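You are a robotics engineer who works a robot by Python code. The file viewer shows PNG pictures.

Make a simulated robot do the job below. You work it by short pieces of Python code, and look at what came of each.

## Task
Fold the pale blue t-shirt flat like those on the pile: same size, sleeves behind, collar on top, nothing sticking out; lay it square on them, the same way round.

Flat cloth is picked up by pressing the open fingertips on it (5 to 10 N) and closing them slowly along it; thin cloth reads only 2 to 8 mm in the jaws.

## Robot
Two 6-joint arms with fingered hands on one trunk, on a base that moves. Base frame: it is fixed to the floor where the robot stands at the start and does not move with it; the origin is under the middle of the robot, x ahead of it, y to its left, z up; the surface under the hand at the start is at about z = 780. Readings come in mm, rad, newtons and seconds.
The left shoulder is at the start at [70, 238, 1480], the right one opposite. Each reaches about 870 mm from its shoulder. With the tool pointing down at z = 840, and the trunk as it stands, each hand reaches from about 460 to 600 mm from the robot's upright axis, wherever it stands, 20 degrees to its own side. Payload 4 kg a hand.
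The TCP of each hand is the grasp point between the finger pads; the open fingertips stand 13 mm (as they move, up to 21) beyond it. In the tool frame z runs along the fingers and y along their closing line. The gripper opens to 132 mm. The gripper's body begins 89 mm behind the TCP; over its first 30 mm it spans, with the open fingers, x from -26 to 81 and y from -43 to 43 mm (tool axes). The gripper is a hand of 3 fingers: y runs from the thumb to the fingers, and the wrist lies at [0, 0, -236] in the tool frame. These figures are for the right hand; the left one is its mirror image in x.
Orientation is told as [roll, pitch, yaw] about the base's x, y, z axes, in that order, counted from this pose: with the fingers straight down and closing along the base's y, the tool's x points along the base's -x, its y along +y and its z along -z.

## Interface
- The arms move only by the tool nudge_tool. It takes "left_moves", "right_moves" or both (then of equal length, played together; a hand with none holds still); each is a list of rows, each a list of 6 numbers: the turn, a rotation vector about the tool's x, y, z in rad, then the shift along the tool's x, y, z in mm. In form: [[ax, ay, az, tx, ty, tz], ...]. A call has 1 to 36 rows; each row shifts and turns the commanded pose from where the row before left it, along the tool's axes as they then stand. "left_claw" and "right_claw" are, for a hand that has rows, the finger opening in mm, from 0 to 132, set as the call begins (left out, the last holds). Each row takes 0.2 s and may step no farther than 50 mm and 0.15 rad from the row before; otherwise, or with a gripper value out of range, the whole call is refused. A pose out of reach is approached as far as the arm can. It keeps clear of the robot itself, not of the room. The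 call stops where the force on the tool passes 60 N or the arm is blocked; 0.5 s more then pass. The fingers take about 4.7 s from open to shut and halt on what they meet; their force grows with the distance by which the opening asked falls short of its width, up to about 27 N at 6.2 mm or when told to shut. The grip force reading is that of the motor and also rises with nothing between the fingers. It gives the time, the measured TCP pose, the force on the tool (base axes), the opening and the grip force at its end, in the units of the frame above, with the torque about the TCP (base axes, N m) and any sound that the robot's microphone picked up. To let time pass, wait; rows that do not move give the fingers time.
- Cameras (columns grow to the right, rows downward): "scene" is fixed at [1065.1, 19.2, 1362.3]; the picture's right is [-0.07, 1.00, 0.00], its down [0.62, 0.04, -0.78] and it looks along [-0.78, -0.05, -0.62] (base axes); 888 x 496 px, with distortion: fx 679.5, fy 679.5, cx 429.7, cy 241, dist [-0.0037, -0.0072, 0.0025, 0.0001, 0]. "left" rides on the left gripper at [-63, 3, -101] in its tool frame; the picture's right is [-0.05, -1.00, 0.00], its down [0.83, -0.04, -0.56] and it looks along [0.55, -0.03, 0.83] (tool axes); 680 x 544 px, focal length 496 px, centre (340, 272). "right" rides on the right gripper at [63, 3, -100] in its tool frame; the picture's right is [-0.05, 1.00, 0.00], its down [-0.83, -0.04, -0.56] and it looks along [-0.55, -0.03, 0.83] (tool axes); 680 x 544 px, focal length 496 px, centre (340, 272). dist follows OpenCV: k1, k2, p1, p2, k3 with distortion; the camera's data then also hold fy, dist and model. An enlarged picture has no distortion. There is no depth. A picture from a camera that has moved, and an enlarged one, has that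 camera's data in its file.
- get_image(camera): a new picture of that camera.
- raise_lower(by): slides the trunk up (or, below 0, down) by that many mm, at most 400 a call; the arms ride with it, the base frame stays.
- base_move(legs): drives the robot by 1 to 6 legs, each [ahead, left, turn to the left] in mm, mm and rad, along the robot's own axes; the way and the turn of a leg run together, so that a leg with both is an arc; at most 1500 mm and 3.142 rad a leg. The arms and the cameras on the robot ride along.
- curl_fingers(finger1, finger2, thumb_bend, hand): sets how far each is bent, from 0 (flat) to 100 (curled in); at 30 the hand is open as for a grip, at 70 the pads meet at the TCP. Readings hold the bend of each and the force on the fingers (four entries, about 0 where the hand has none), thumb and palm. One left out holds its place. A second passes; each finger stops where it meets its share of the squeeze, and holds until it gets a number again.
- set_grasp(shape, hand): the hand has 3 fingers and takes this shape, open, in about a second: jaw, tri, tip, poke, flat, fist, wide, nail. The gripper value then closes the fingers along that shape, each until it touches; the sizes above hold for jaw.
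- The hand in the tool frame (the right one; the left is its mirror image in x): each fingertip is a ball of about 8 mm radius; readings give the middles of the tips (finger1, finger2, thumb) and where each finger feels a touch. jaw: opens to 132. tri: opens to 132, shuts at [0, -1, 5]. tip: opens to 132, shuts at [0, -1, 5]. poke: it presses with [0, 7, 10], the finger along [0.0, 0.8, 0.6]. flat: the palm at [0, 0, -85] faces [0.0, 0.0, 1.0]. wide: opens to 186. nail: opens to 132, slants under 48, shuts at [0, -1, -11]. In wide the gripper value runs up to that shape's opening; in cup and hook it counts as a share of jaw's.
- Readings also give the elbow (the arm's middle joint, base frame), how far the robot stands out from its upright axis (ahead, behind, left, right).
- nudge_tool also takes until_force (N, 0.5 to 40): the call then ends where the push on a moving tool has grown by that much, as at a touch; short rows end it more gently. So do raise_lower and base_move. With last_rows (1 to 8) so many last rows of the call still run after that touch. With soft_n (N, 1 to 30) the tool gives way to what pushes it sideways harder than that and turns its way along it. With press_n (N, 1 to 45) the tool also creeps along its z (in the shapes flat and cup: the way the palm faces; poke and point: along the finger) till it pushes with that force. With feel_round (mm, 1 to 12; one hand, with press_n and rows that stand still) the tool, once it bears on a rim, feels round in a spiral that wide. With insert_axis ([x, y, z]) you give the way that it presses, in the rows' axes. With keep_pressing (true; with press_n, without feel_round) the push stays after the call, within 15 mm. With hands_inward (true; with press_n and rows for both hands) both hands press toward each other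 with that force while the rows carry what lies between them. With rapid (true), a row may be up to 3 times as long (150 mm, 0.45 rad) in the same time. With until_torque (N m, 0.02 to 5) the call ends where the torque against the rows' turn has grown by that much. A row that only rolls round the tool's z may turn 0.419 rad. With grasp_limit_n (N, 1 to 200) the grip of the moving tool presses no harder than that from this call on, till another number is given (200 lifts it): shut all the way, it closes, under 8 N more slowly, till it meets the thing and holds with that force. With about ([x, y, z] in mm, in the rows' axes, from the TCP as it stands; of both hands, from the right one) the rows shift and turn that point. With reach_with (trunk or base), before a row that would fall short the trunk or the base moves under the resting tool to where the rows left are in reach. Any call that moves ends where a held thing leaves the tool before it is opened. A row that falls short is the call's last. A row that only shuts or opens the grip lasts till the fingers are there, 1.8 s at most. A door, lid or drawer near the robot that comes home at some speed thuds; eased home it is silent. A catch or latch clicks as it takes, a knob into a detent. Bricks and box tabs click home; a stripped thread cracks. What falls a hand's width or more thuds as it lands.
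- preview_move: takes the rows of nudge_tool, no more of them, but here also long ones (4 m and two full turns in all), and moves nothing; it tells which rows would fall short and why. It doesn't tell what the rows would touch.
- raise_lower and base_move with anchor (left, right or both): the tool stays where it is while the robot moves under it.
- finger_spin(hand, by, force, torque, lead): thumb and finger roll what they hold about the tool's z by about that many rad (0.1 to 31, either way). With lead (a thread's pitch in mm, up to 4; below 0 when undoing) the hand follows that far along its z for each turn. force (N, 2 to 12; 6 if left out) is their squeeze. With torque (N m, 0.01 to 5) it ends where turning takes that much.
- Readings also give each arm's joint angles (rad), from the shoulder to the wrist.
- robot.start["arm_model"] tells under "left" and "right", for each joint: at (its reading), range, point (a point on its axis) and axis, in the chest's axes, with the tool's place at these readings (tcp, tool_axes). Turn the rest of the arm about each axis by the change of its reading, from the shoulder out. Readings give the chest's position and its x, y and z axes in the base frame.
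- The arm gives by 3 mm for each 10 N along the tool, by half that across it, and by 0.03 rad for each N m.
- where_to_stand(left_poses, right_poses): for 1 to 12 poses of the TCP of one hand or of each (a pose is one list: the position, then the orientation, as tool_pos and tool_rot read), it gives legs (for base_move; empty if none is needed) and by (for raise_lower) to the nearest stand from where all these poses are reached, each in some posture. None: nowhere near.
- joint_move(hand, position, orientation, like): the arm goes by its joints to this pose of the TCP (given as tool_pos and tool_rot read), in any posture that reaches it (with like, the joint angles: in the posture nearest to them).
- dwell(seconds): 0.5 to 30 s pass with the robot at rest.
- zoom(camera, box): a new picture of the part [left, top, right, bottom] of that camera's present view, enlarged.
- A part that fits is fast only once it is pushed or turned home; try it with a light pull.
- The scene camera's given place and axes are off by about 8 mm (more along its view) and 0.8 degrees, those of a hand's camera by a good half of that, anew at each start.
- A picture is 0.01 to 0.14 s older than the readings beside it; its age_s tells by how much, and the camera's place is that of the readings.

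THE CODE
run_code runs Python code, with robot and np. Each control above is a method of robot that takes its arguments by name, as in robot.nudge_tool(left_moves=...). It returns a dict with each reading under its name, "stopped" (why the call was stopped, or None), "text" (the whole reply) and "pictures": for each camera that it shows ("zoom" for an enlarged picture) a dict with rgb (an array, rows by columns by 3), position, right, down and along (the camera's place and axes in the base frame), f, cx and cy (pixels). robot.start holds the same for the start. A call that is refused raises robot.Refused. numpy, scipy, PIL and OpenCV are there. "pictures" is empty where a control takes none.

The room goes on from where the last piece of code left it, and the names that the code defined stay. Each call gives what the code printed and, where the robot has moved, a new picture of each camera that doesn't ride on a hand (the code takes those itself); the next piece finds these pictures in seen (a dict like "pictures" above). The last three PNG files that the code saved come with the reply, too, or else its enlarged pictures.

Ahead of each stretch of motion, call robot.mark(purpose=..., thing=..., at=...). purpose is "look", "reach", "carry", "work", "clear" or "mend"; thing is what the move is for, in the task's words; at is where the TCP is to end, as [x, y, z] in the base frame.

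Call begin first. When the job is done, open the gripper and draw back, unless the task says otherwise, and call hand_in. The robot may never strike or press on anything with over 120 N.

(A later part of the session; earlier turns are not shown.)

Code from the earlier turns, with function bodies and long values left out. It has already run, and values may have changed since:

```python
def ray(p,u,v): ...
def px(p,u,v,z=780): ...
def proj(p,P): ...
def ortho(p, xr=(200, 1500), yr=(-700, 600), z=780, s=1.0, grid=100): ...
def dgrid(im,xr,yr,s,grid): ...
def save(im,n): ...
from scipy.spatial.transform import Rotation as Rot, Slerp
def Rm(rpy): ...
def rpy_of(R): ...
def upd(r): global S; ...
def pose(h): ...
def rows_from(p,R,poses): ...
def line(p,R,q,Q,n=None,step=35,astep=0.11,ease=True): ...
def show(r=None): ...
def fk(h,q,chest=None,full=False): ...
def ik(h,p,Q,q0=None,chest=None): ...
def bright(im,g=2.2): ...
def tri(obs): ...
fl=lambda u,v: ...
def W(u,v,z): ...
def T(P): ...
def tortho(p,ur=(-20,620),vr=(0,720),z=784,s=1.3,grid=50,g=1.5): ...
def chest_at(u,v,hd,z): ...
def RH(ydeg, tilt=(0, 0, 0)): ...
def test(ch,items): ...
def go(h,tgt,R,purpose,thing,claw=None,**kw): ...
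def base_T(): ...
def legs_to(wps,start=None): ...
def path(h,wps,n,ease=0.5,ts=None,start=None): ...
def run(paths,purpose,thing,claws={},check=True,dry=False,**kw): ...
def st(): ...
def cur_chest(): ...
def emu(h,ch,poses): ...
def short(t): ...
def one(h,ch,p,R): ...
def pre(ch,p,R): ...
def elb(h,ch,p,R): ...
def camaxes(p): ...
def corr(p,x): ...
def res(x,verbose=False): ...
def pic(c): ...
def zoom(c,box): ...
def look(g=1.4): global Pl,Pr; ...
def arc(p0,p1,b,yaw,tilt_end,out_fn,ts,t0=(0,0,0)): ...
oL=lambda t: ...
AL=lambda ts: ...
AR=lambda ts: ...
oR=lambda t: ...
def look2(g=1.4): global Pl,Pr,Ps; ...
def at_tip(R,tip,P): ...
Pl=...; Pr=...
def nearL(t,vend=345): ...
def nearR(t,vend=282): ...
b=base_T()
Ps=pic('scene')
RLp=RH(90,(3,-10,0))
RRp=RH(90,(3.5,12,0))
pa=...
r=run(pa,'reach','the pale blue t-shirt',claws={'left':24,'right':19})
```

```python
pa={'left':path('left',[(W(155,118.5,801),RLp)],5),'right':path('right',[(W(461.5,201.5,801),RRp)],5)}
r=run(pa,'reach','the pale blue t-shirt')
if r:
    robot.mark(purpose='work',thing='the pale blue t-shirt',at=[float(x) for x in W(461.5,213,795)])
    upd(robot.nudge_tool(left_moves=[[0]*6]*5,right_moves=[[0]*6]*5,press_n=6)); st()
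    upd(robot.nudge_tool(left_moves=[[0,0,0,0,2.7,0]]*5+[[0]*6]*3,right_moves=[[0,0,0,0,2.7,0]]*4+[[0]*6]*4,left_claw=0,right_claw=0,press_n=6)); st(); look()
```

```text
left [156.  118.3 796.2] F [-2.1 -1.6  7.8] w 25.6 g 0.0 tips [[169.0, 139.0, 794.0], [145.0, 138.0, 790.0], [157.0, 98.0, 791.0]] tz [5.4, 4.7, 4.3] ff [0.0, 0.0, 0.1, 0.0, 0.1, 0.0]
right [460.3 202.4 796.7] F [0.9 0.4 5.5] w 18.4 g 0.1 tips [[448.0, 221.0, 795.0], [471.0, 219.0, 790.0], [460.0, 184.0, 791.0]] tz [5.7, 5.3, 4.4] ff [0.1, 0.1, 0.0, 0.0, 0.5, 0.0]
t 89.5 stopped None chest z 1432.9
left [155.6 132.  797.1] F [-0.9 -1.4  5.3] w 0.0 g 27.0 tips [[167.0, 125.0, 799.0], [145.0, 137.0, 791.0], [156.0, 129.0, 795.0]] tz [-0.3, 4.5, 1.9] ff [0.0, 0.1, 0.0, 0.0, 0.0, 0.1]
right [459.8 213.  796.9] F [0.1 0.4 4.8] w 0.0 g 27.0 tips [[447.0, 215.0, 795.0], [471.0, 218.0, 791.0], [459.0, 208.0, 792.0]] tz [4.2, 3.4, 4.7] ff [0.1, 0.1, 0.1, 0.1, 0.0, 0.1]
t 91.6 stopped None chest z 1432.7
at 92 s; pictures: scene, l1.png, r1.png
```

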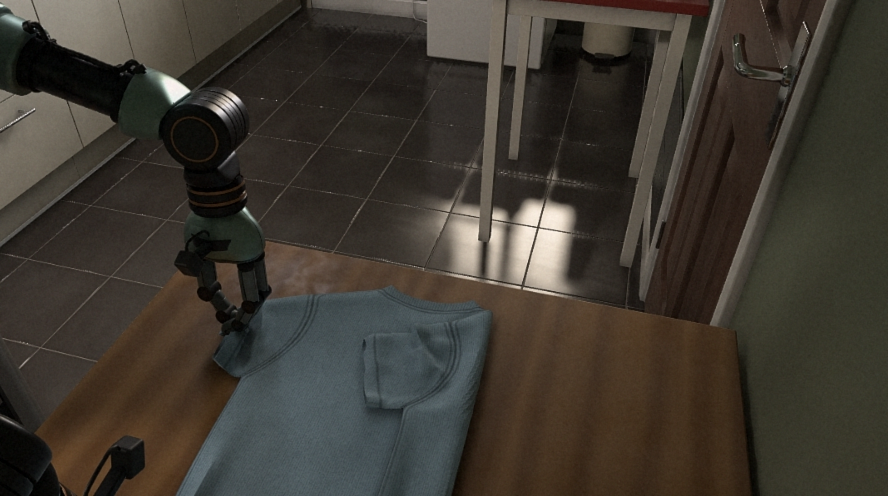

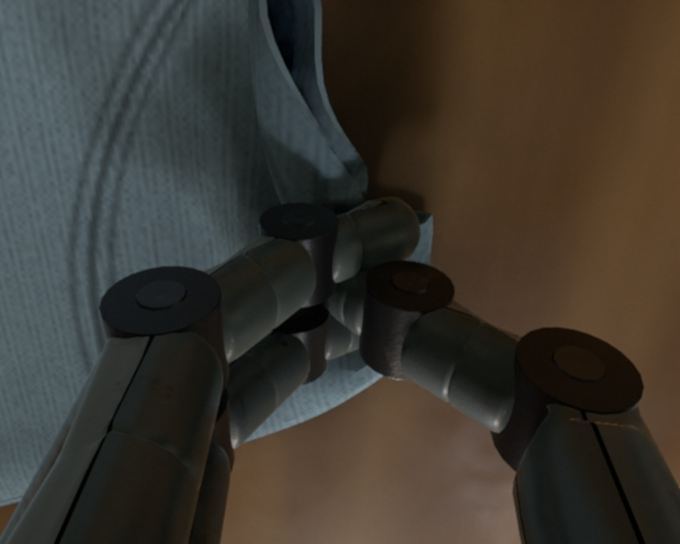

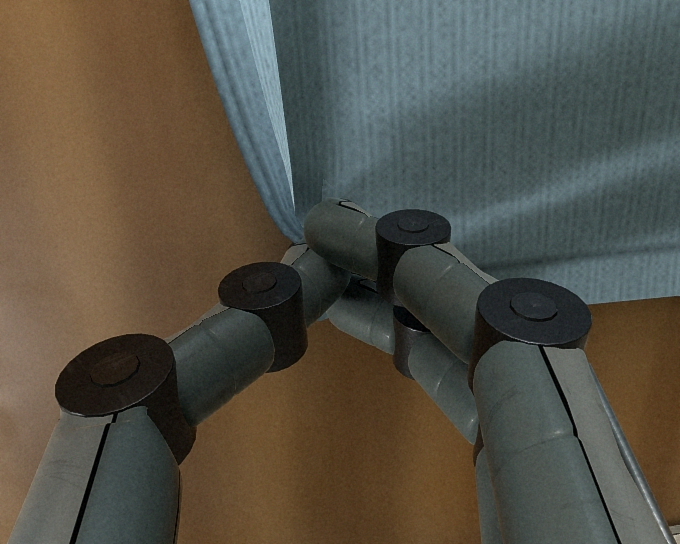

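```python
def nearL(t,vend=338):
    th=np.pi*t; s=.5-.5*np.cos(th)
    return W(155.5,132+(vend-132)*s,797+14*s+60*np.sin(th)),RH(90,(np.interp(t,[0,.25,.55,1],[3,2,-10,-32]),np.interp(t,[0,.25,.7,1],[-10,-14,-14,-10]),0))
def nearR(t,vend=283):
    th=np.pi*t; s=.5-.5*np.cos(th)
    return W(460,213+(vend-213)*s,797+11*s+20*np.sin(th)),RH(90,(np.interp(t,[0,.25,1],[3.5,-2,-38]),np.interp(t,[0,.3,1],[12,12,6]),0))
ts=np.linspace(0,1,23)[1:]
run({'left':[nearL(t) for t in ts],'right':[nearR(t) for t in ts]},'work','x',dry=True)
r=run({'left':[nearL(t) for t in ts[:10]],'right':[nearR(t) for t in ts[:10]]},'work','the pale blue t-shirt')
if r: st(); look()
```

```text
left max step 14.7 0.04
right max step 5.1 0.039
every row is in reach
left fingertips at the last pose, as now bent (base frame): [[561.0, -45.0, 813.0], [538.0, -42.0, 809.0], [553.0, -32.0, 806.0]]
right fingertips at the last pose, as now bent (base frame): [[824.0, -155.0, 803.0], [848.0, -157.0, 799.0], [835.0, -162.0, 806.0]]
left [155.3 221.6 860.5] F [-0.4 -0.6  0.1] w 0.0 g 3.0 tips [[167.0, 216.0, 864.0], [144.0, 216.0, 859.0], [154.0, 223.0, 862.0]] tz [0.2, -0.5, -2.4] ff [0.0, 0.1, 0.0, 0.0, 0.1, 0.1]
right [460.7 243.4 819.3] F [-0.1  0.3 -0.1] w 0.0 g 26.6 tips [[448.0, 245.0, 817.0], [472.0, 247.0, 812.0], [460.0, 239.0, 816.0]] tz [4.2, 4.3, 4.1] ff [0.1, 0.0, 0.0, 0.0, 0.0, 0.0]
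t 99.5 stopped None chest z 1432.7
at 100 s; pictures: scene, l1.png, r1.png
```

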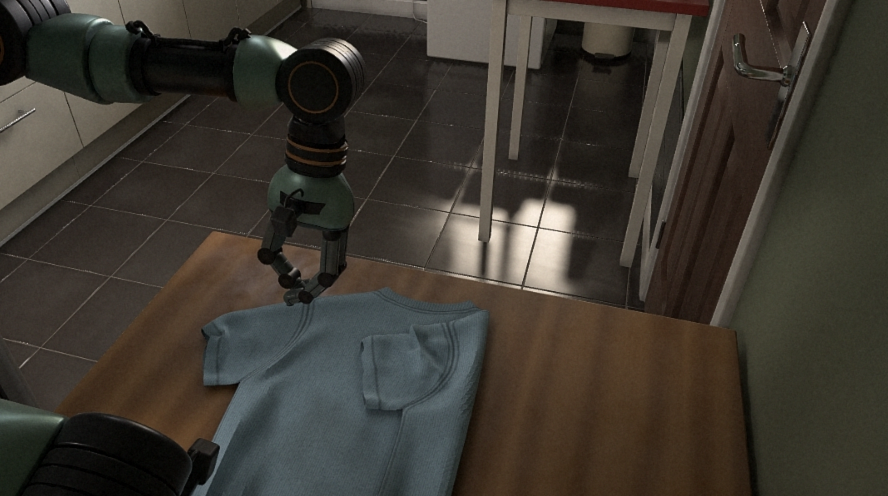

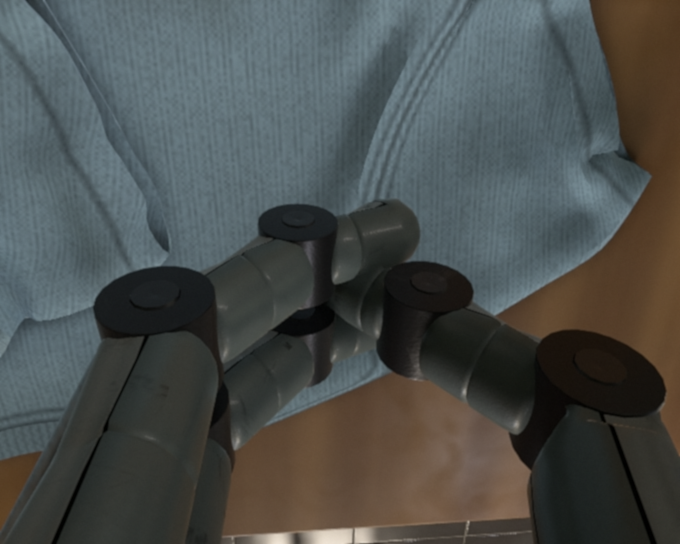

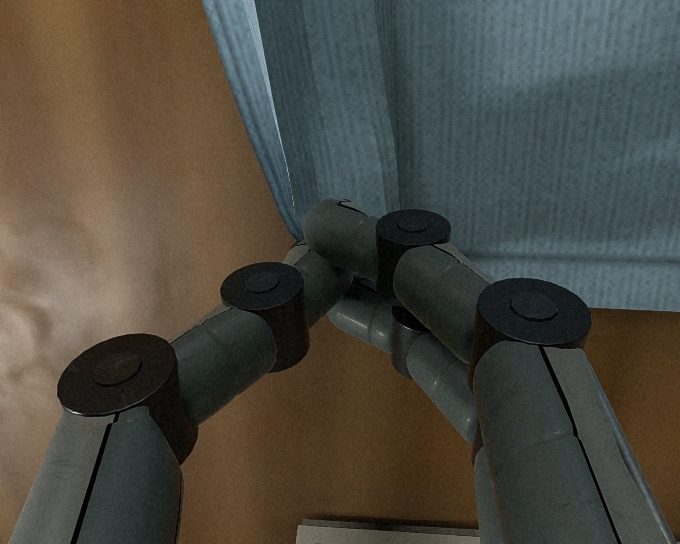

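```python
Ps=pic('scene'); save(tortho(Ps,ur=(0,340),vr=(40,460),z=789,s=2.2,grid=20),'o1'); save(bright(zoom('left',[380,0,680,300])['rgb'],1.4),'z1')
print(T(px(Pl,650,177,789)).round(),T(px(Pl,590,5,789)).round(),T(px(Pl,500,310,789)).round())
ch=cur_chest()
for o in (-3,-5,-7): print(o,elb('left',ch,W(148,120,830),RH(105,(1,o,0))),elb('left',ch,W(144,140,797),RH(105,(1,o,0))))
```

```text
[170.  92. 789.] [229. 130. 789.] [112. 147. 789.]
-3 e0 m0.13 x-116 y151 e0 m0.19 x-92 y169
-5 e0 m0.17 x-117 y163 e0 m0.22 x-92 y179
-7 e0 m0.21 x-117 y176 e0 m0.25 x-92 y190
at 105 s; pictures: o1.png, z1.png
```

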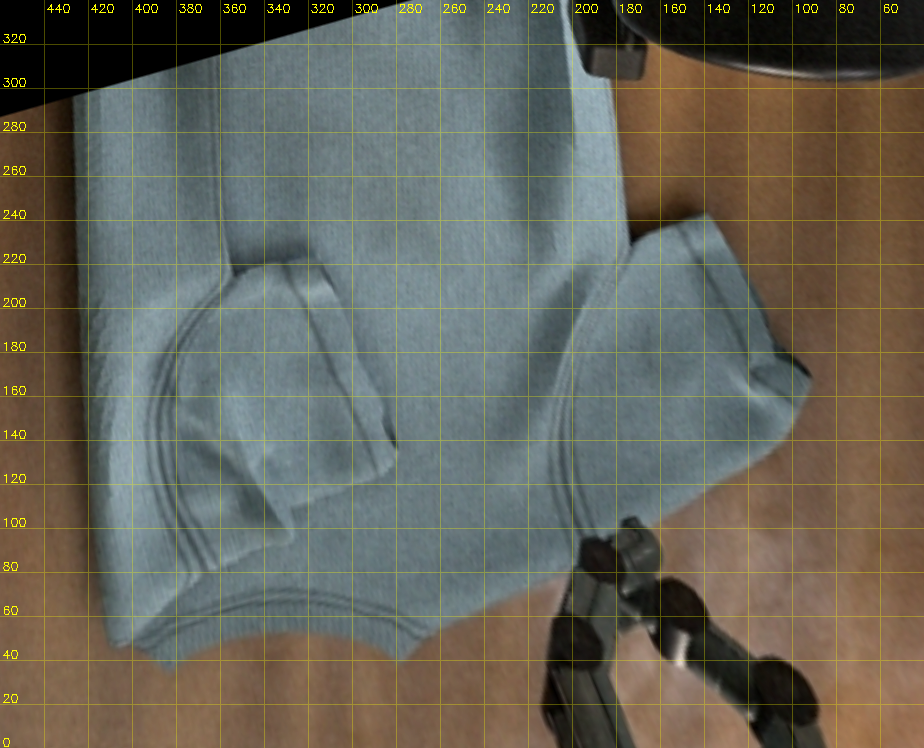

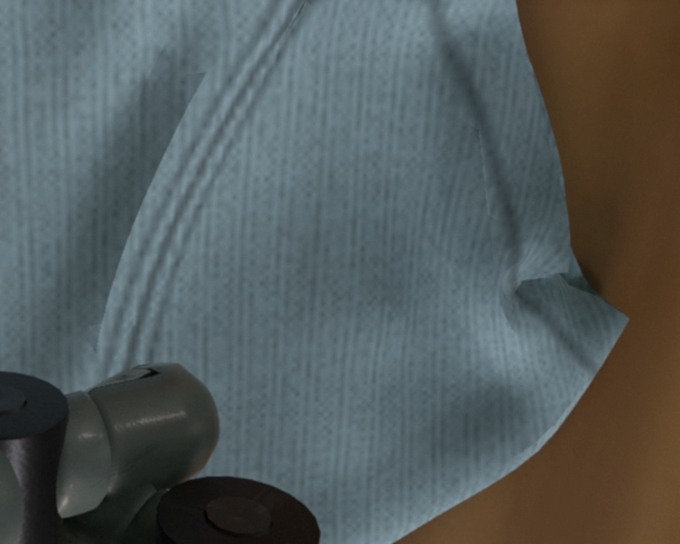

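```python
RLp=RH(105,(1,-6,0))
pa={'left':path('left',[(W(150,150,845),RH(101,(0,-11,0))),(W(148.5,134,815),RH(105,(1,-7.5,0))),(W(148.5,132.5,801),RLp)],12,ts=[0,.5,.8,1])}
r=run(pa,'mend','the pale blue t-shirt',claws={'left':40})
if r:
    upd(robot.nudge_tool(left_moves=[[0]*6]*5,press_n=8)); st()
    upd(robot.nudge_tool(left_moves=[[0,0,0,0,2.7,0]]*8+[[0]*6]*3,left_claw=0,press_n=8)); st(); look()
```

```text
left hand would fall short: row 8, 9, 10, 11, 12 (row 8: the arm would meet the robot's body; short by 6.0 mm and 0.017 rad; the last pose is in reach with the trunk moved by 50.0 mm; with reach_with the robot looks for a place from which the rows are in reach)
left fingertips at the last pose, as now bent (base frame): [[513.0, -244.0, 804.0], [489.0, -247.0, 801.0], [500.0, -238.0, 804.0]]
at 106 s; pictures: scene
```

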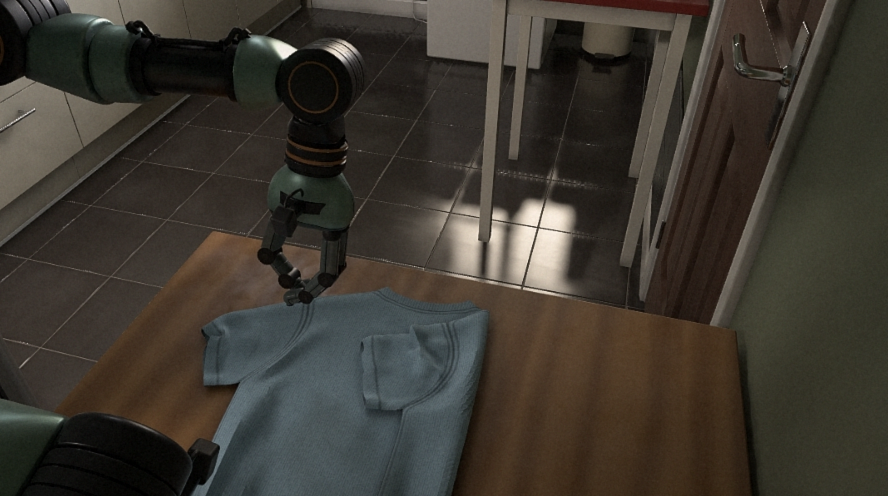

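```python
for (u,v,yw) in [(148.5,132.5,100),(143,134,100),(140,137,105)]:
  for o in (-6,-7,-8,-9):
    R=RH(yw,(2,o,0))
    ps=path('left',[(W(u,150,845),RH(yw,(1,o-5,0))),(W(u,v,812),RH(yw,(2,o-1,0))),(W(u,v,796),R),(W(u,v,796)+21*R[:,1],R)],8)
    t=robot.preview_move(left_moves=rows_from(*pose('left'),ps))['text']
    print(u,v,yw,o,short(t),[round(float((R@np.array(x))[2]),1) for x in ([-12,28,4.7],[12,28,4.7],[0,-29,4.1])])
```

```text
148.5 132.5 100 -6  row 5, 6, 7 (row 5: BODY [-2.9, -5.5, -4.5]
148.5 132.5 100 -7  row 6, 7 (row 6: BODY [-2.8, -5.8, -4.4]
148.5 132.5 100 -8 ok [-2.7, -6.1, -4.4]
148.5 132.5 100 -9 ok [-2.5, -6.4, -4.3]
143 134 100 -6 ok [-2.9, -5.5, -4.5]
143 134 100 -7 ok [-2.8, -5.8, -4.4]
143 134 100 -8 ok [-2.7, -6.1, -4.4]
143 134 100 -9 ok [-2.5, -6.4, -4.3]
140 137 105 -6 ok [-3.2, -5.8, -4.3]
140 137 105 -7 ok [-3.1, -6.1, -4.1]
140 137 105 -8 ok [-3.0, -6.4, -4.0]
140 137 105 -9 ok [-2.9, -6.8, -3.8]
at 106 s; pictures: scene
```

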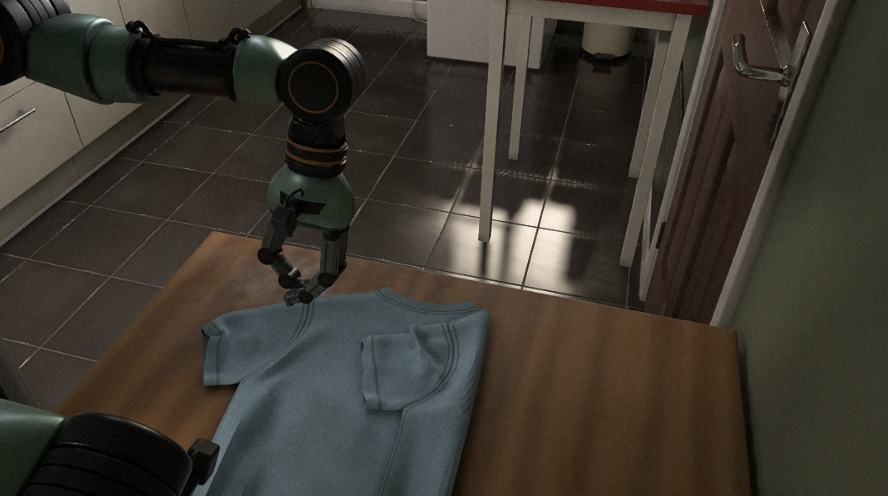

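```python
RLp=RH(100,(2.3,-6,0))
pa={'left':path('left',[(W(143,150,845),RH(100,(1,-11,0))),(W(143,136,815),RH(100,(2,-7.5,0))),(W(143,135,801),RLp)],12,ts=[0,.5,.8,1])}
r=run(pa,'mend','the pale blue t-shirt',claws={'left':40})
if r:
    upd(robot.nudge_tool(left_moves=[[0]*6]*5,press_n=8)); st()
    upd(robot.nudge_tool(left_moves=[[0,0,0,0,2.7,0]]*8+[[0]*6]*3,left_claw=0,press_n=8)); st(); look()
```

```text
left hand would fall short: row 12 (row 12: the arm would meet the robot's body; short by 3.0 mm and 0.0 rad; the last pose is in reach with the trunk moved by 50.0 mm; with reach_with the robot looks for a place from which the rows are in reach)
left fingertips at the last pose, as now bent (base frame): [[507.0, -242.0, 803.0], [483.0, -242.0, 801.0], [495.0, -235.0, 804.0]]
at 106 s; pictures: scene
```

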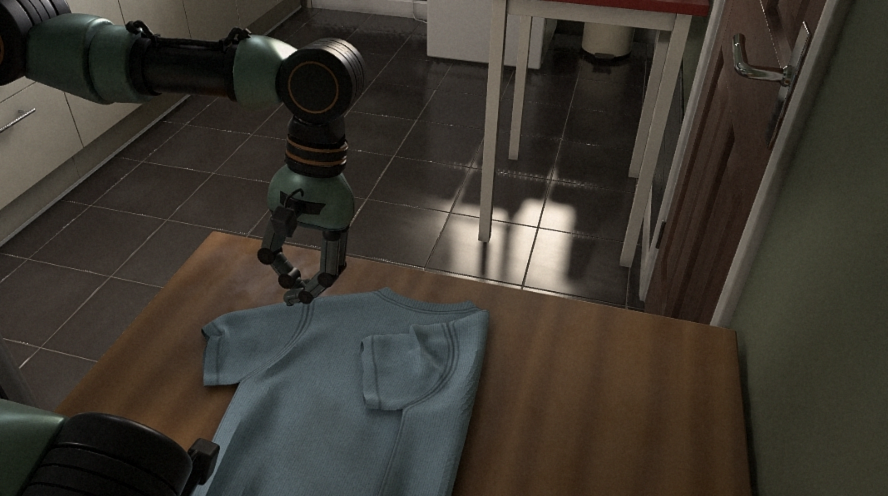

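```python
RLp=RH(100,(2.3,-7,0))
pa={'left':path('left',[(W(143,150,845),RH(100,(1,-11,0))),(W(143,136,815),RH(100,(2,-8.5,0))),(W(142.5,135,801),RLp)],12,ts=[0,.5,.8,1])}
r=run(pa,'mend','the pale blue t-shirt',claws={'left':40})
if r:
    upd(robot.nudge_tool(left_moves=[[0]*6]*5,press_n=8)); st()
    upd(robot.nudge_tool(left_moves=[[0,0,0,0,2.7,0]]*8+[[0]*6]*3,left_claw=0,press_n=8)); st(); look()
```

```text
left [143.1 135.6 795.9] F [-0.4 -0.4  7.5] w 39.2 g 0.0 tips [[151.0, 166.0, 793.0], [127.0, 160.0, 790.0], [149.0, 107.0, 791.0]] tz [5.5, 5.1, 4.1] ff [0.1, 0.0, 0.0, 0.1, 0.0, 0.1]
right [460.9 242.7 819.3] F [-0.1  0.3 -0.3] w 0.0 g 27.2 tips [[448.0, 244.0, 817.0], [472.0, 247.0, 812.0], [460.0, 238.0, 816.0]] tz [4.2, 4.3, 4.1] ff [0.0, 0.1, 0.0, 0.1, 0.0, 0.1]
t 111.0 stopped None chest z 1432.9
left [140.  156.7 796.6] F [-0.9  0.3  5.2] w 0.0 g 26.8 tips [[152.0, 161.0, 792.0], [129.0, 159.0, 790.0], [142.0, 149.0, 791.0]] tz [5.9, 4.9, 5.8] ff [0.1, 0.1, 0.0, 0.0, 0.0, 0.0]
right [460.2 242.1 819.1] F [ 0.1  0.2 -0.2] w 0.0 g 27.5 tips [[447.0, 244.0, 817.0], [471.0, 246.0, 812.0], [460.0, 238.0, 816.0]] tz [4.2, 4.3, 4.1] ff [0.0, 0.1, 0.0, 0.0, 0.0, 0.0]
t 113.8 stopped None chest z 1432.8
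at 115 s; pictures: scene, l1.png, r1.png
```

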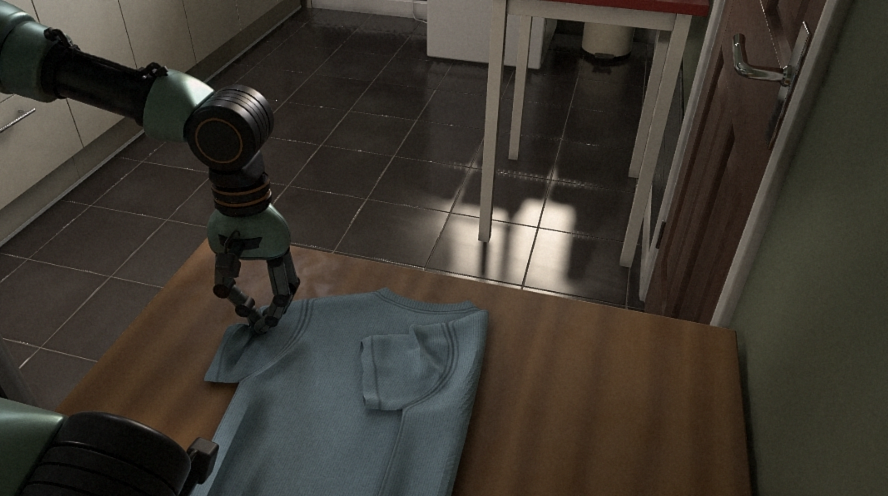

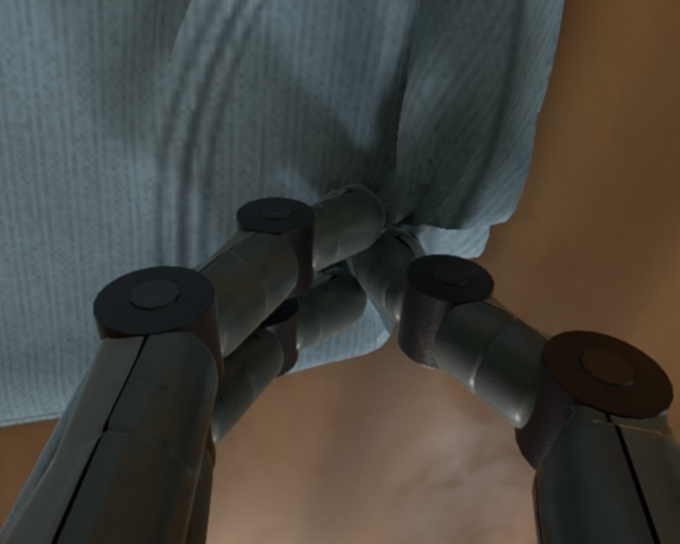

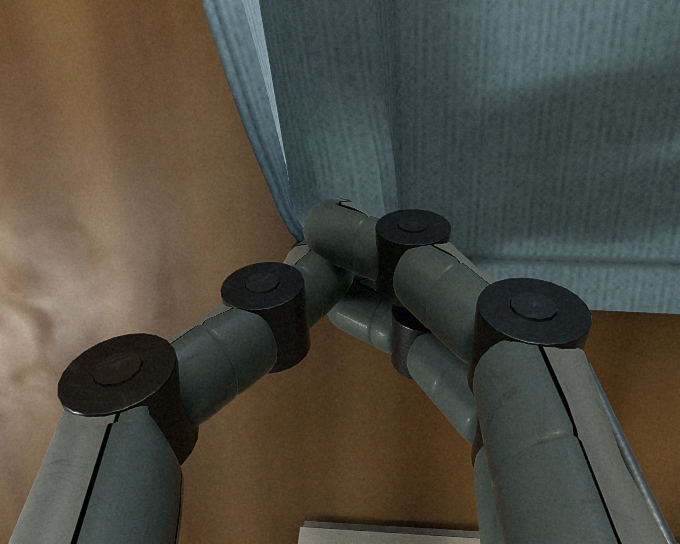

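```python
def nearL(t,vend=310):
    th=np.pi*t; s=.5-.5*np.cos(th)
    return W(140+2*s,157+(vend-157)*s,797+15*s+44*np.sin(th)),RH(100,(np.interp(t,[0,.25,.55,1],[2.3,1,-12,-34]),np.interp(t,[0,.25,.7,1],[-7,-12,-13,-9]),0))
ts=np.linspace(0,1,21)[1:]
pR=pose('right')
Rrows=[pR]*8+[nearR(t,284) for t in np.linspace(10/22,1,13)[1:]]
r=run({'left':[nearL(t) for t in ts],'right':Rrows},'work','the pale blue t-shirt')
def look3():
    global Pl,Pr,Ps
    st(); Pl=pic('left');Pr=pic('right'); Ps=pic('scene')
    save(tortho(Ps,ur=(-10,380),vr=(160,480),z=791,s=2.2,grid=20),'o1'); save(tortho(Pr,ur=(340,520),vr=(200,460),z=790,s=3.2,grid=20,g=1.7),'o2'); save(bright(Pl['rgb'],1.3),'l1')
if r: look3()
```

```text
left [141.7 308.5 808.9] F [-0.4 -0.4  0.2] w 0.0 g 27.3 tips [[154.0, 309.0, 804.0], [131.0, 307.0, 802.0], [144.0, 299.0, 809.0]] tz [5.9, 4.9, 5.6] ff [0.0, 0.0, 0.1, 0.0, 0.1, 0.1]
right [460.2 284.9 807.6] F [-0.1  0.1  0. ] w 0.0 g 27.2 tips [[448.0, 284.0, 805.0], [472.0, 286.0, 800.0], [460.0, 280.0, 806.0]] tz [3.6, 4.3, 4.3] ff [0.1, 0.0, 0.0, 0.1, 0.1, 0.1]
t 123.6 stopped None chest z 1432.7
at 125 s; pictures: scene, o1.png, o2.png, l1.png
```

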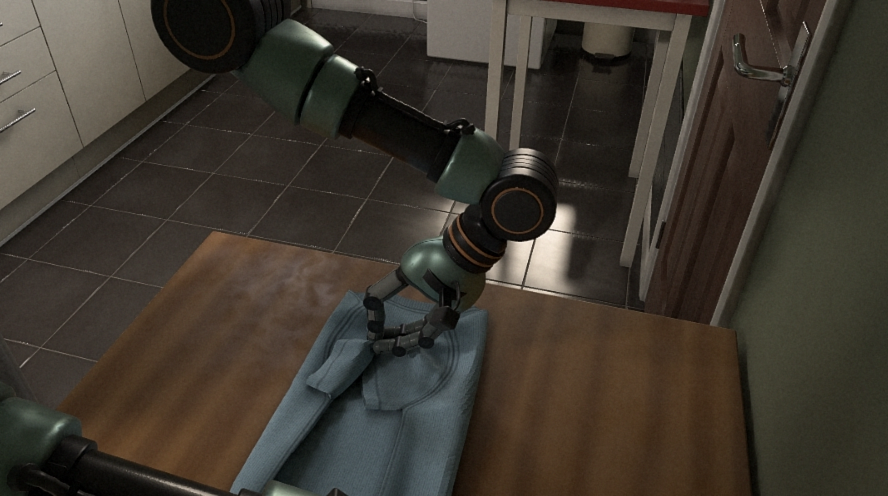

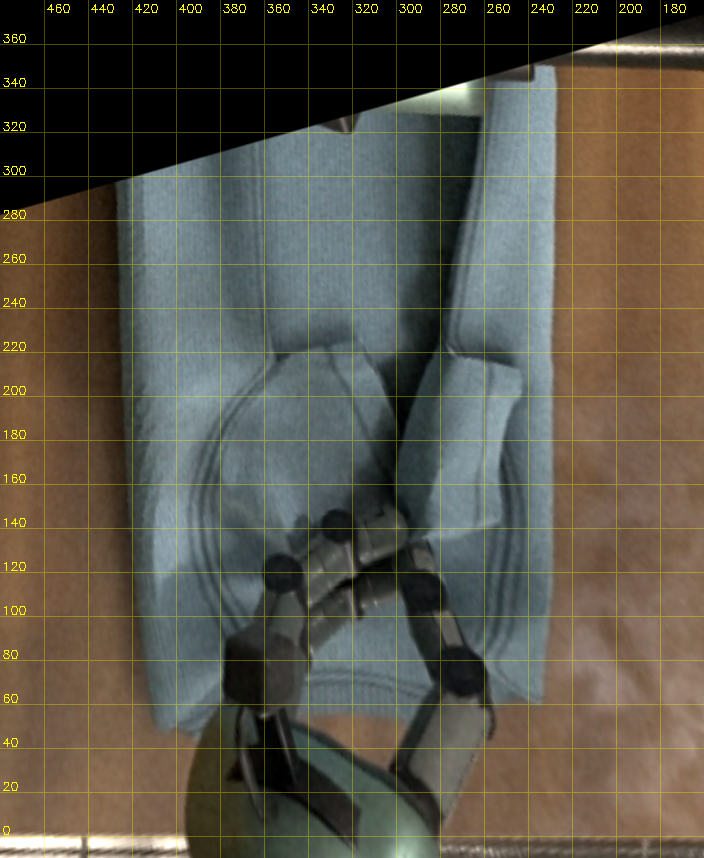

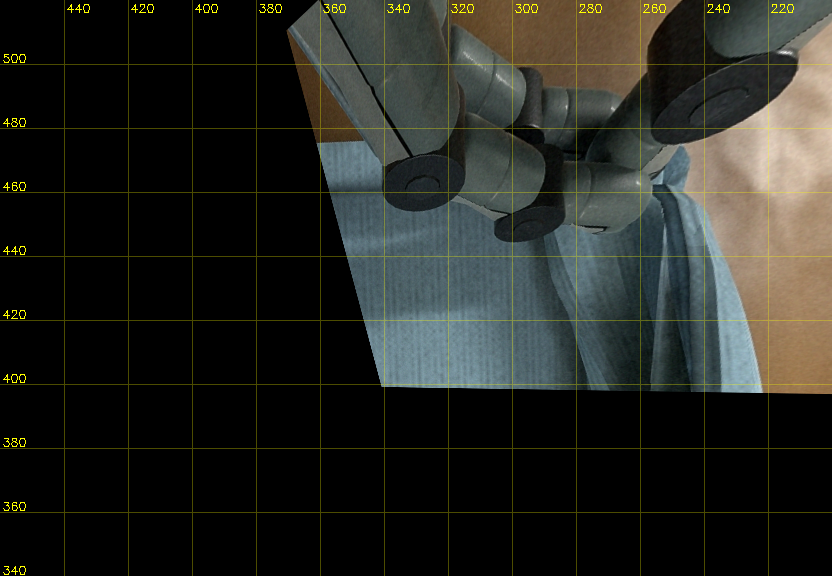

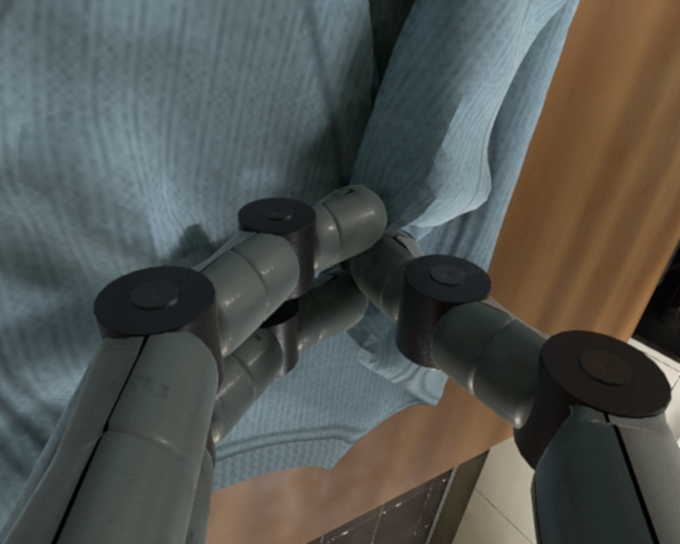

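```python
RL=pose('left')[1];RR=pose('right')[1]
pa={'left':path('left',[(W(142,318,816),RH(100,(-33,-9,0))),(W(141,329,814),RH(100,(-33,-9,0)))],7),'right':path('right',[(W(461,296,811),RR),(W(462,307,808),RH(90,(-41,6,0)))],7)}
r=run(pa,'work','the pale blue t-shirt')
if r: look3()
```

```text
left [140.9 329.5 814.2] F [-0.3 -0.3  0.1] w 0.0 g 27.6 tips [[154.0, 330.0, 809.0], [130.0, 328.0, 807.0], [143.0, 320.0, 814.0]] tz [5.9, 4.9, 5.6] ff [0.0, 0.0, 0.0, 0.0, 0.1, 0.1]
right [461.7 307.3 808. ] F [-0.2  0.1 -0.1] w 0.0 g 27.0 tips [[449.0, 306.0, 806.0], [473.0, 308.0, 800.0], [462.0, 303.0, 808.0]] tz [3.6, 4.3, 2.4] ff [0.0, 0.0, 0.1, 0.0, 0.0, 0.0]
t 130.3 stopped None chest z 1432.7
at 131 s; pictures: scene, o1.png, o2.png, l1.png
```

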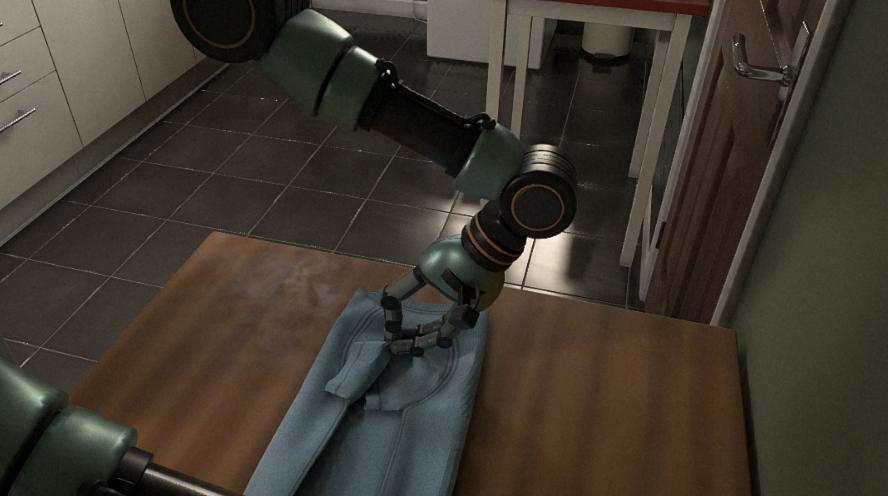

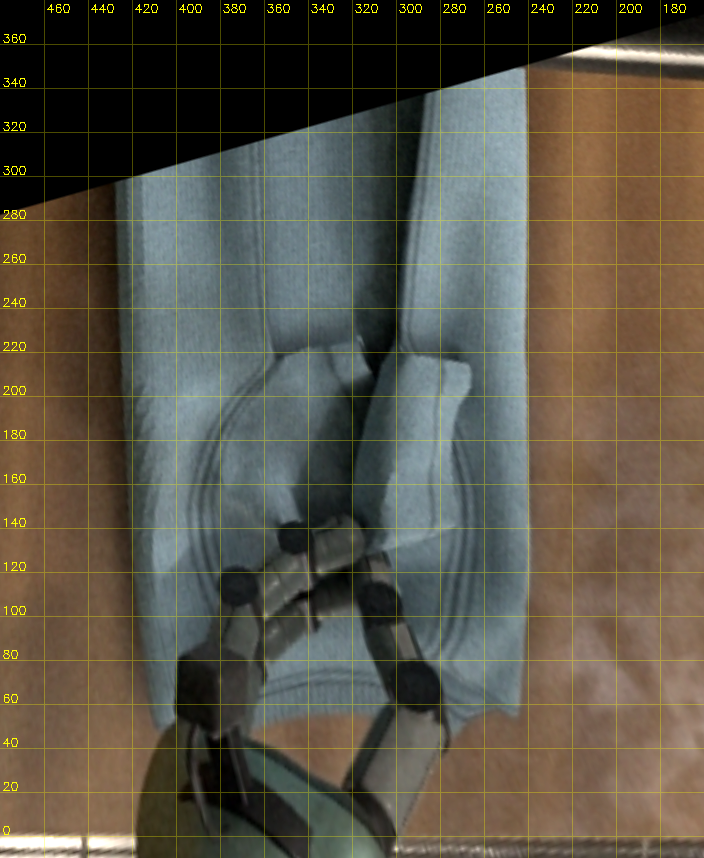

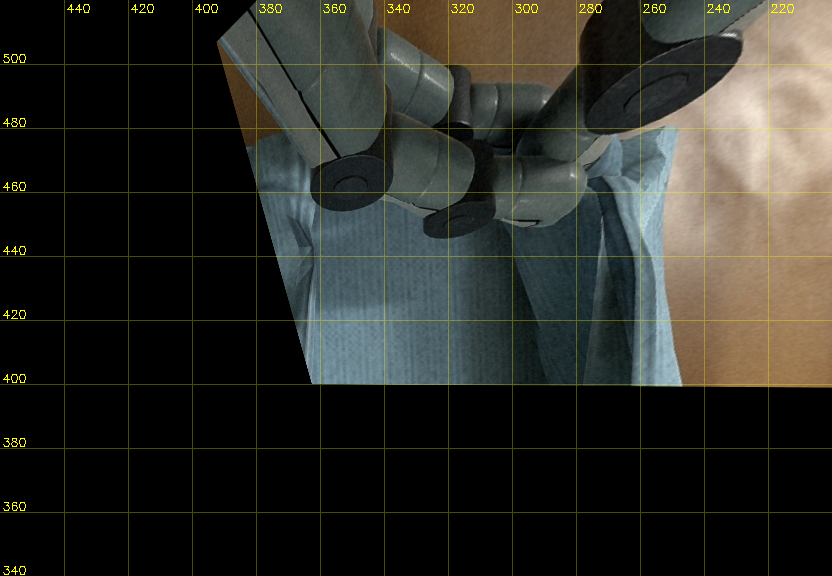

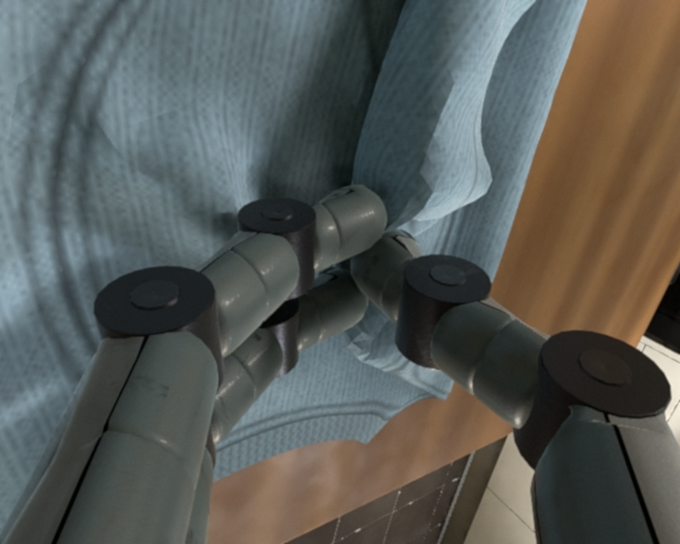

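```python
RL=pose('left')[1];RR=pose('right')[1]
r=run({'left':path('left',[(W(141,332,812),RL)],3),'right':path('right',[(W(462,317,808),RR)],3)},'work','the pale blue t-shirt')
pa={'left':path('left',[(W(141,336,818),RL),(W(142,340,826),RL),(W(150,332,848),RH(95,(-12,-14,0))),(W(165,305,858),RH(90,(12,-18,0)))],16,ease=.2,ts=[0,.2,.38,.68,1]),
    'right':path('right',[(W(462,321,815),RR),(W(462,325,824),RR),(W(461,322,845),RH(90,(-15,9,0))),(W(458,305,855),RH(90,(12,12,0)))],16,ease=.2,ts=[0,.2,.38,.68,1])}
r=run(pa,'clear','the pale blue t-shirt',claws={'left':46,'right':46})
if r: look3()
```

```text
left [165.  305.7 858. ] F [-0.6 -0.2  0.2] w 46.8 g 0.1 tips [[177.0, 336.0, 863.0], [155.0, 338.0, 856.0], [166.0, 275.0, 848.0]] tz [5.3, 5.6, 3.5] ff [0.1, 0.0, 0.1, 0.0, 0.0, 0.1]
right [458.8 305.2 855.8] F [0.3 0.9 0.2] w 46.1 g 0.0 tips [[447.0, 336.0, 859.0], [470.0, 336.0, 855.0], [457.0, 275.0, 845.0]] tz [6.2, 4.8, 4.4] ff [0.0, 0.0, 0.0, 0.0, 0.0, 0.0]
t 140.4 stopped None chest z 1432.7
at 140 s; pictures: scene, o1.png, o2.png, l1.png
```

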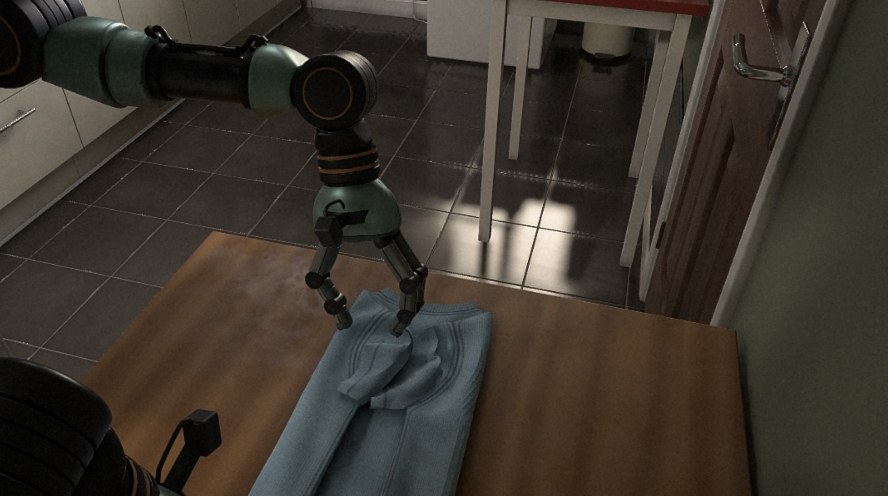

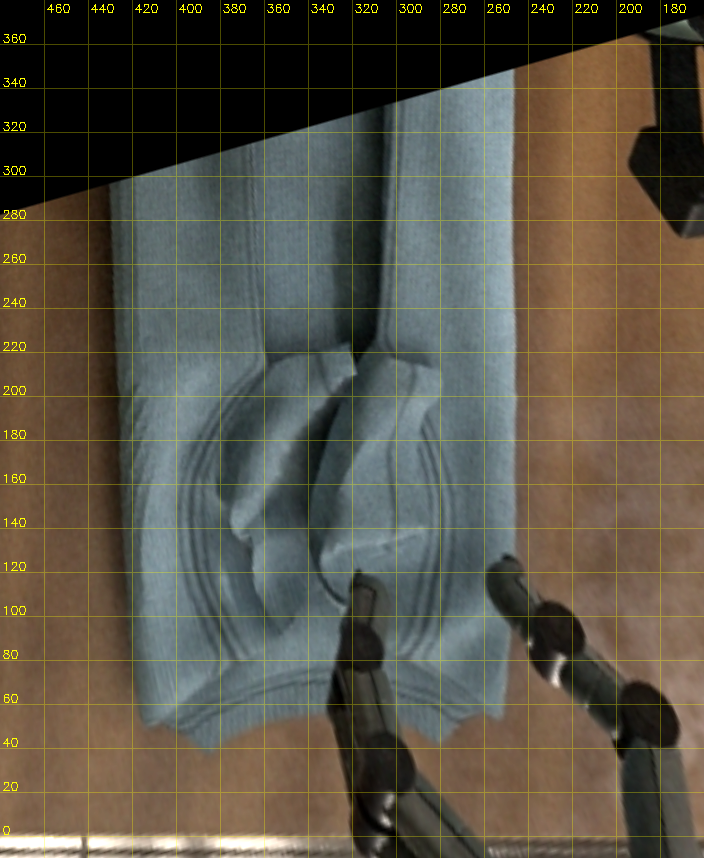

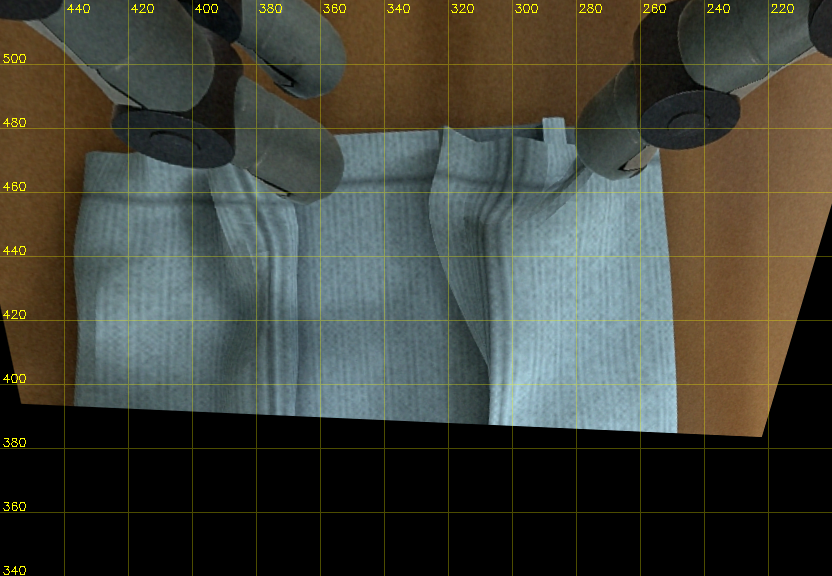

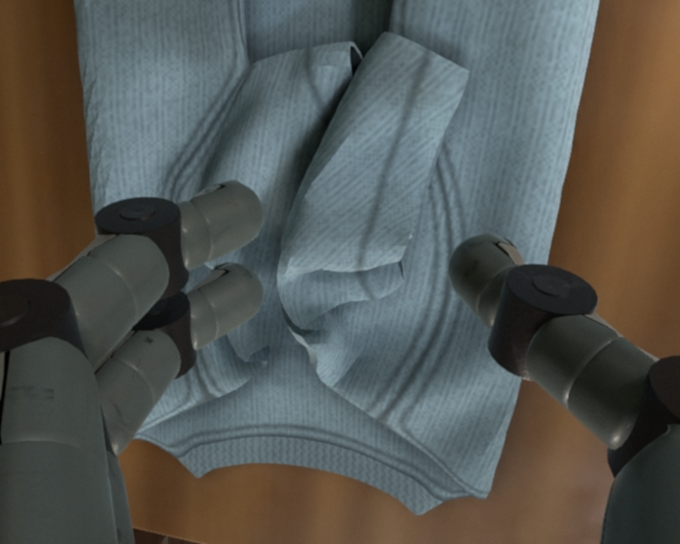

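```python
Zs=zoom('scene',[320,300,480,420]); Zl=zoom('left',[160,10,540,400])
save(bright(Zs['rgb'],1.7),'z1'); save(bright(Zl['rgb'],1.3),'z2')
from scipy.ndimage import gaussian_filter
def sweep(A,B,ur,vr,zs,s=3,sig=9):
    sc_=[]
    for z in zs:
        ims=[]
        for P in(A,B):
            g=tortho(P,ur,vr,z,s,grid=0,g=1).astype(float).mean(2); g=gaussian_filter(g,1.2)-gaussian_filter(g,6); ims.append(g)
        a,b=ims; sc_.append(gaussian_filter(a*b,sig)/np.sqrt(gaussian_filter(a*a,sig)*gaussian_filter(b*b,sig)+1e-6))
    sc_=np.array(sc_); return np.array(zs)[sc_.argmax(0)],sc_.max(0)
zs=np.arange(782,835,1.5); H,Q=sweep(Zs,Zl,(90,240),(260,410),zs)
print('u\\v',list(range(400,260,-10)))
for u in range(230,95,-10): print(u,' '.join(f"{H[int((240-u)*3),int((410-v)*3)]:4.0f}" if Q[int((240-u)*3),int((410-v)*3)]>.5 else '   .' for v in range(400,260,-10)))
```

```text
u\v [400, 390, 380, 370, 360, 350, 340, 330, 320, 310, 300, 290, 280, 270]
230  809  806  804  802    .  810  794    .  796  796    .    .    .    .
220    .    .    .    .  796  796  798  798  798  806  806  803    .    .
210    .    .    .    .  794  824  800  797  798    .  804    .    .    .
200    .    .  791  791  796  818  796  797    .    .  802  797    .    .
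190    .  791  791    .    .  796  794    .  809  802    .    .  791    .
180  822  792  791    .    .  794  800  810    .  802    .  814  784    .
170    .    .    .    .    .    .  796  810    .  810    .  790  788    .
160    .    .  808    .    .    .  794    .    .  815    .  792  791    .
150    .  786    .  820  788    .  812  814    .    .    .  806  806    .
140    .    .    .    .    .    .  810    .    .  803  797  804  792    .
130  784    .    .    .    .    .  806    .    .    .    .  792  792    .
120    .    .    .    .    .  798    .    .    .    .    .  794  794  797
110    .    .    .    .  800    .    .    .    .    .  800  800  782    .
100    .  791    .  797  796  821    .    .    .    .    .  786    .    .
at 140 s; pictures: z1.png, z2.png
```

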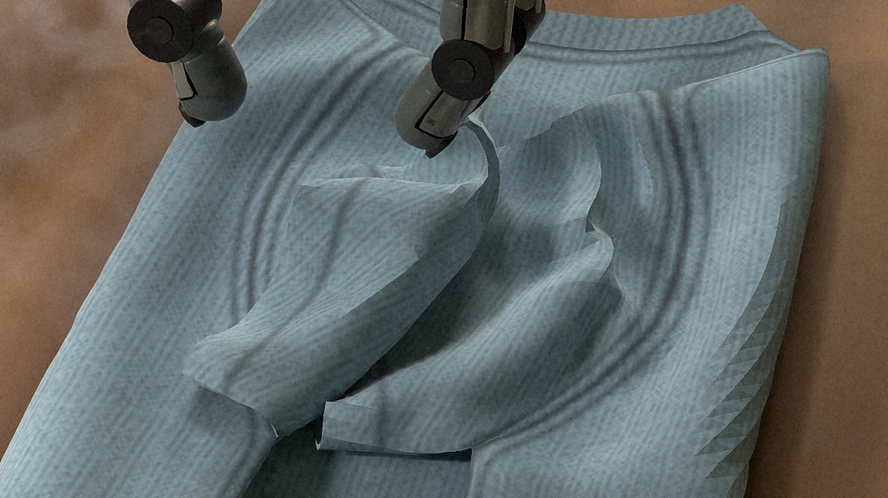

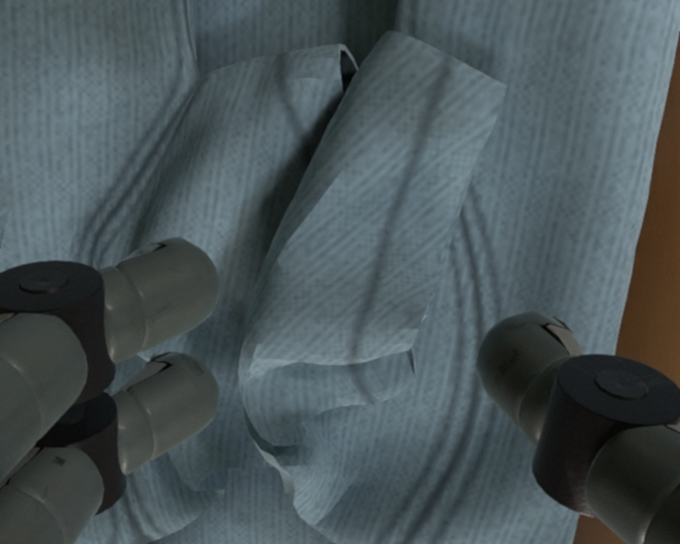

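```python
c0,C0c=cur_chest()
def rel_ok(h,ah,lat,dz,R_rel_deg,out):
    # pose relative to the chest: ahead, own-side lateral, dz below chest
    sg=1 if h=='left' else -1
    hd=base_T()[2]
    R=Rot.from_rotvec(C0c[:,0]*np.radians(-sg*out)).as_matrix()@RH(hd+R_rel_deg)
    p=c0+C0c@np.array([ah,sg*lat,-dz]); 
    mid=(c0+C0c@np.array([min(ah,520)-20,sg*260,-dz+30]),R)
    t=robot.preview_move(**{h+'_moves':rows_from(*pose(h),[mid,(p,R)])})['text'].split('\n')[0]
    if t.startswith('every'): return 'ok'
    rw=t[t.find('row'):t.find('(')]
    if '2' not in rw: return 'ok'
    return 'S' if 'stretched' in t else ('B' if 'body' in t else 'J')
for dz in (680,600,540,480,420):
    print(dz+797,[(ah,rel_ok('right',ah,62,dz,90,8)) for ah in range(460,681,20)])
```

```text
1477 [(460, 'B'), (480, 'B'), (500, 'ok'), (520, 'S'), (540, 'S'), (560, 'S'), (580, 'S'), (600, 'S'), (620, 'S'), (640, 'S'), (660, 'S'), (680, 'S')]
1397 [(460, 'B'), (480, 'B'), (500, 'B'), (520, 'B'), (540, 'B'), (560, 'ok'), (580, 'S'), (600, 'S'), (620, 'S'), (640, 'S'), (660, 'S'), (680, 'S')]
1337 [(460, 'B'), (480, 'B'), (500, 'B'), (520, 'B'), (540, 'B'), (560, 'B'), (580, 'ok'), (600, 'ok'), (620, 'S'), (640, 'S'), (660, 'S'), (680, 'S')]
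1277 [(460, 'B'), (480, 'B'), (500, 'B'), (520, 'B'), (540, 'B'), (560, 'B'), (580, 'B'), (600, 'ok'), (620, 'ok'), (640, 'ok'), (660, 'S'), (680, 'S')]
1217 [(460, 'J'), (480, 'J'), (500, 'J'), (520, 'J'), (540, 'J'), (560, 'J'), (580, 'J'), (600, 'J'), (620, 'J'), (640, 'J'), (660, 'J'), (680, 'J')]
at 140 s; pictures: scene
```

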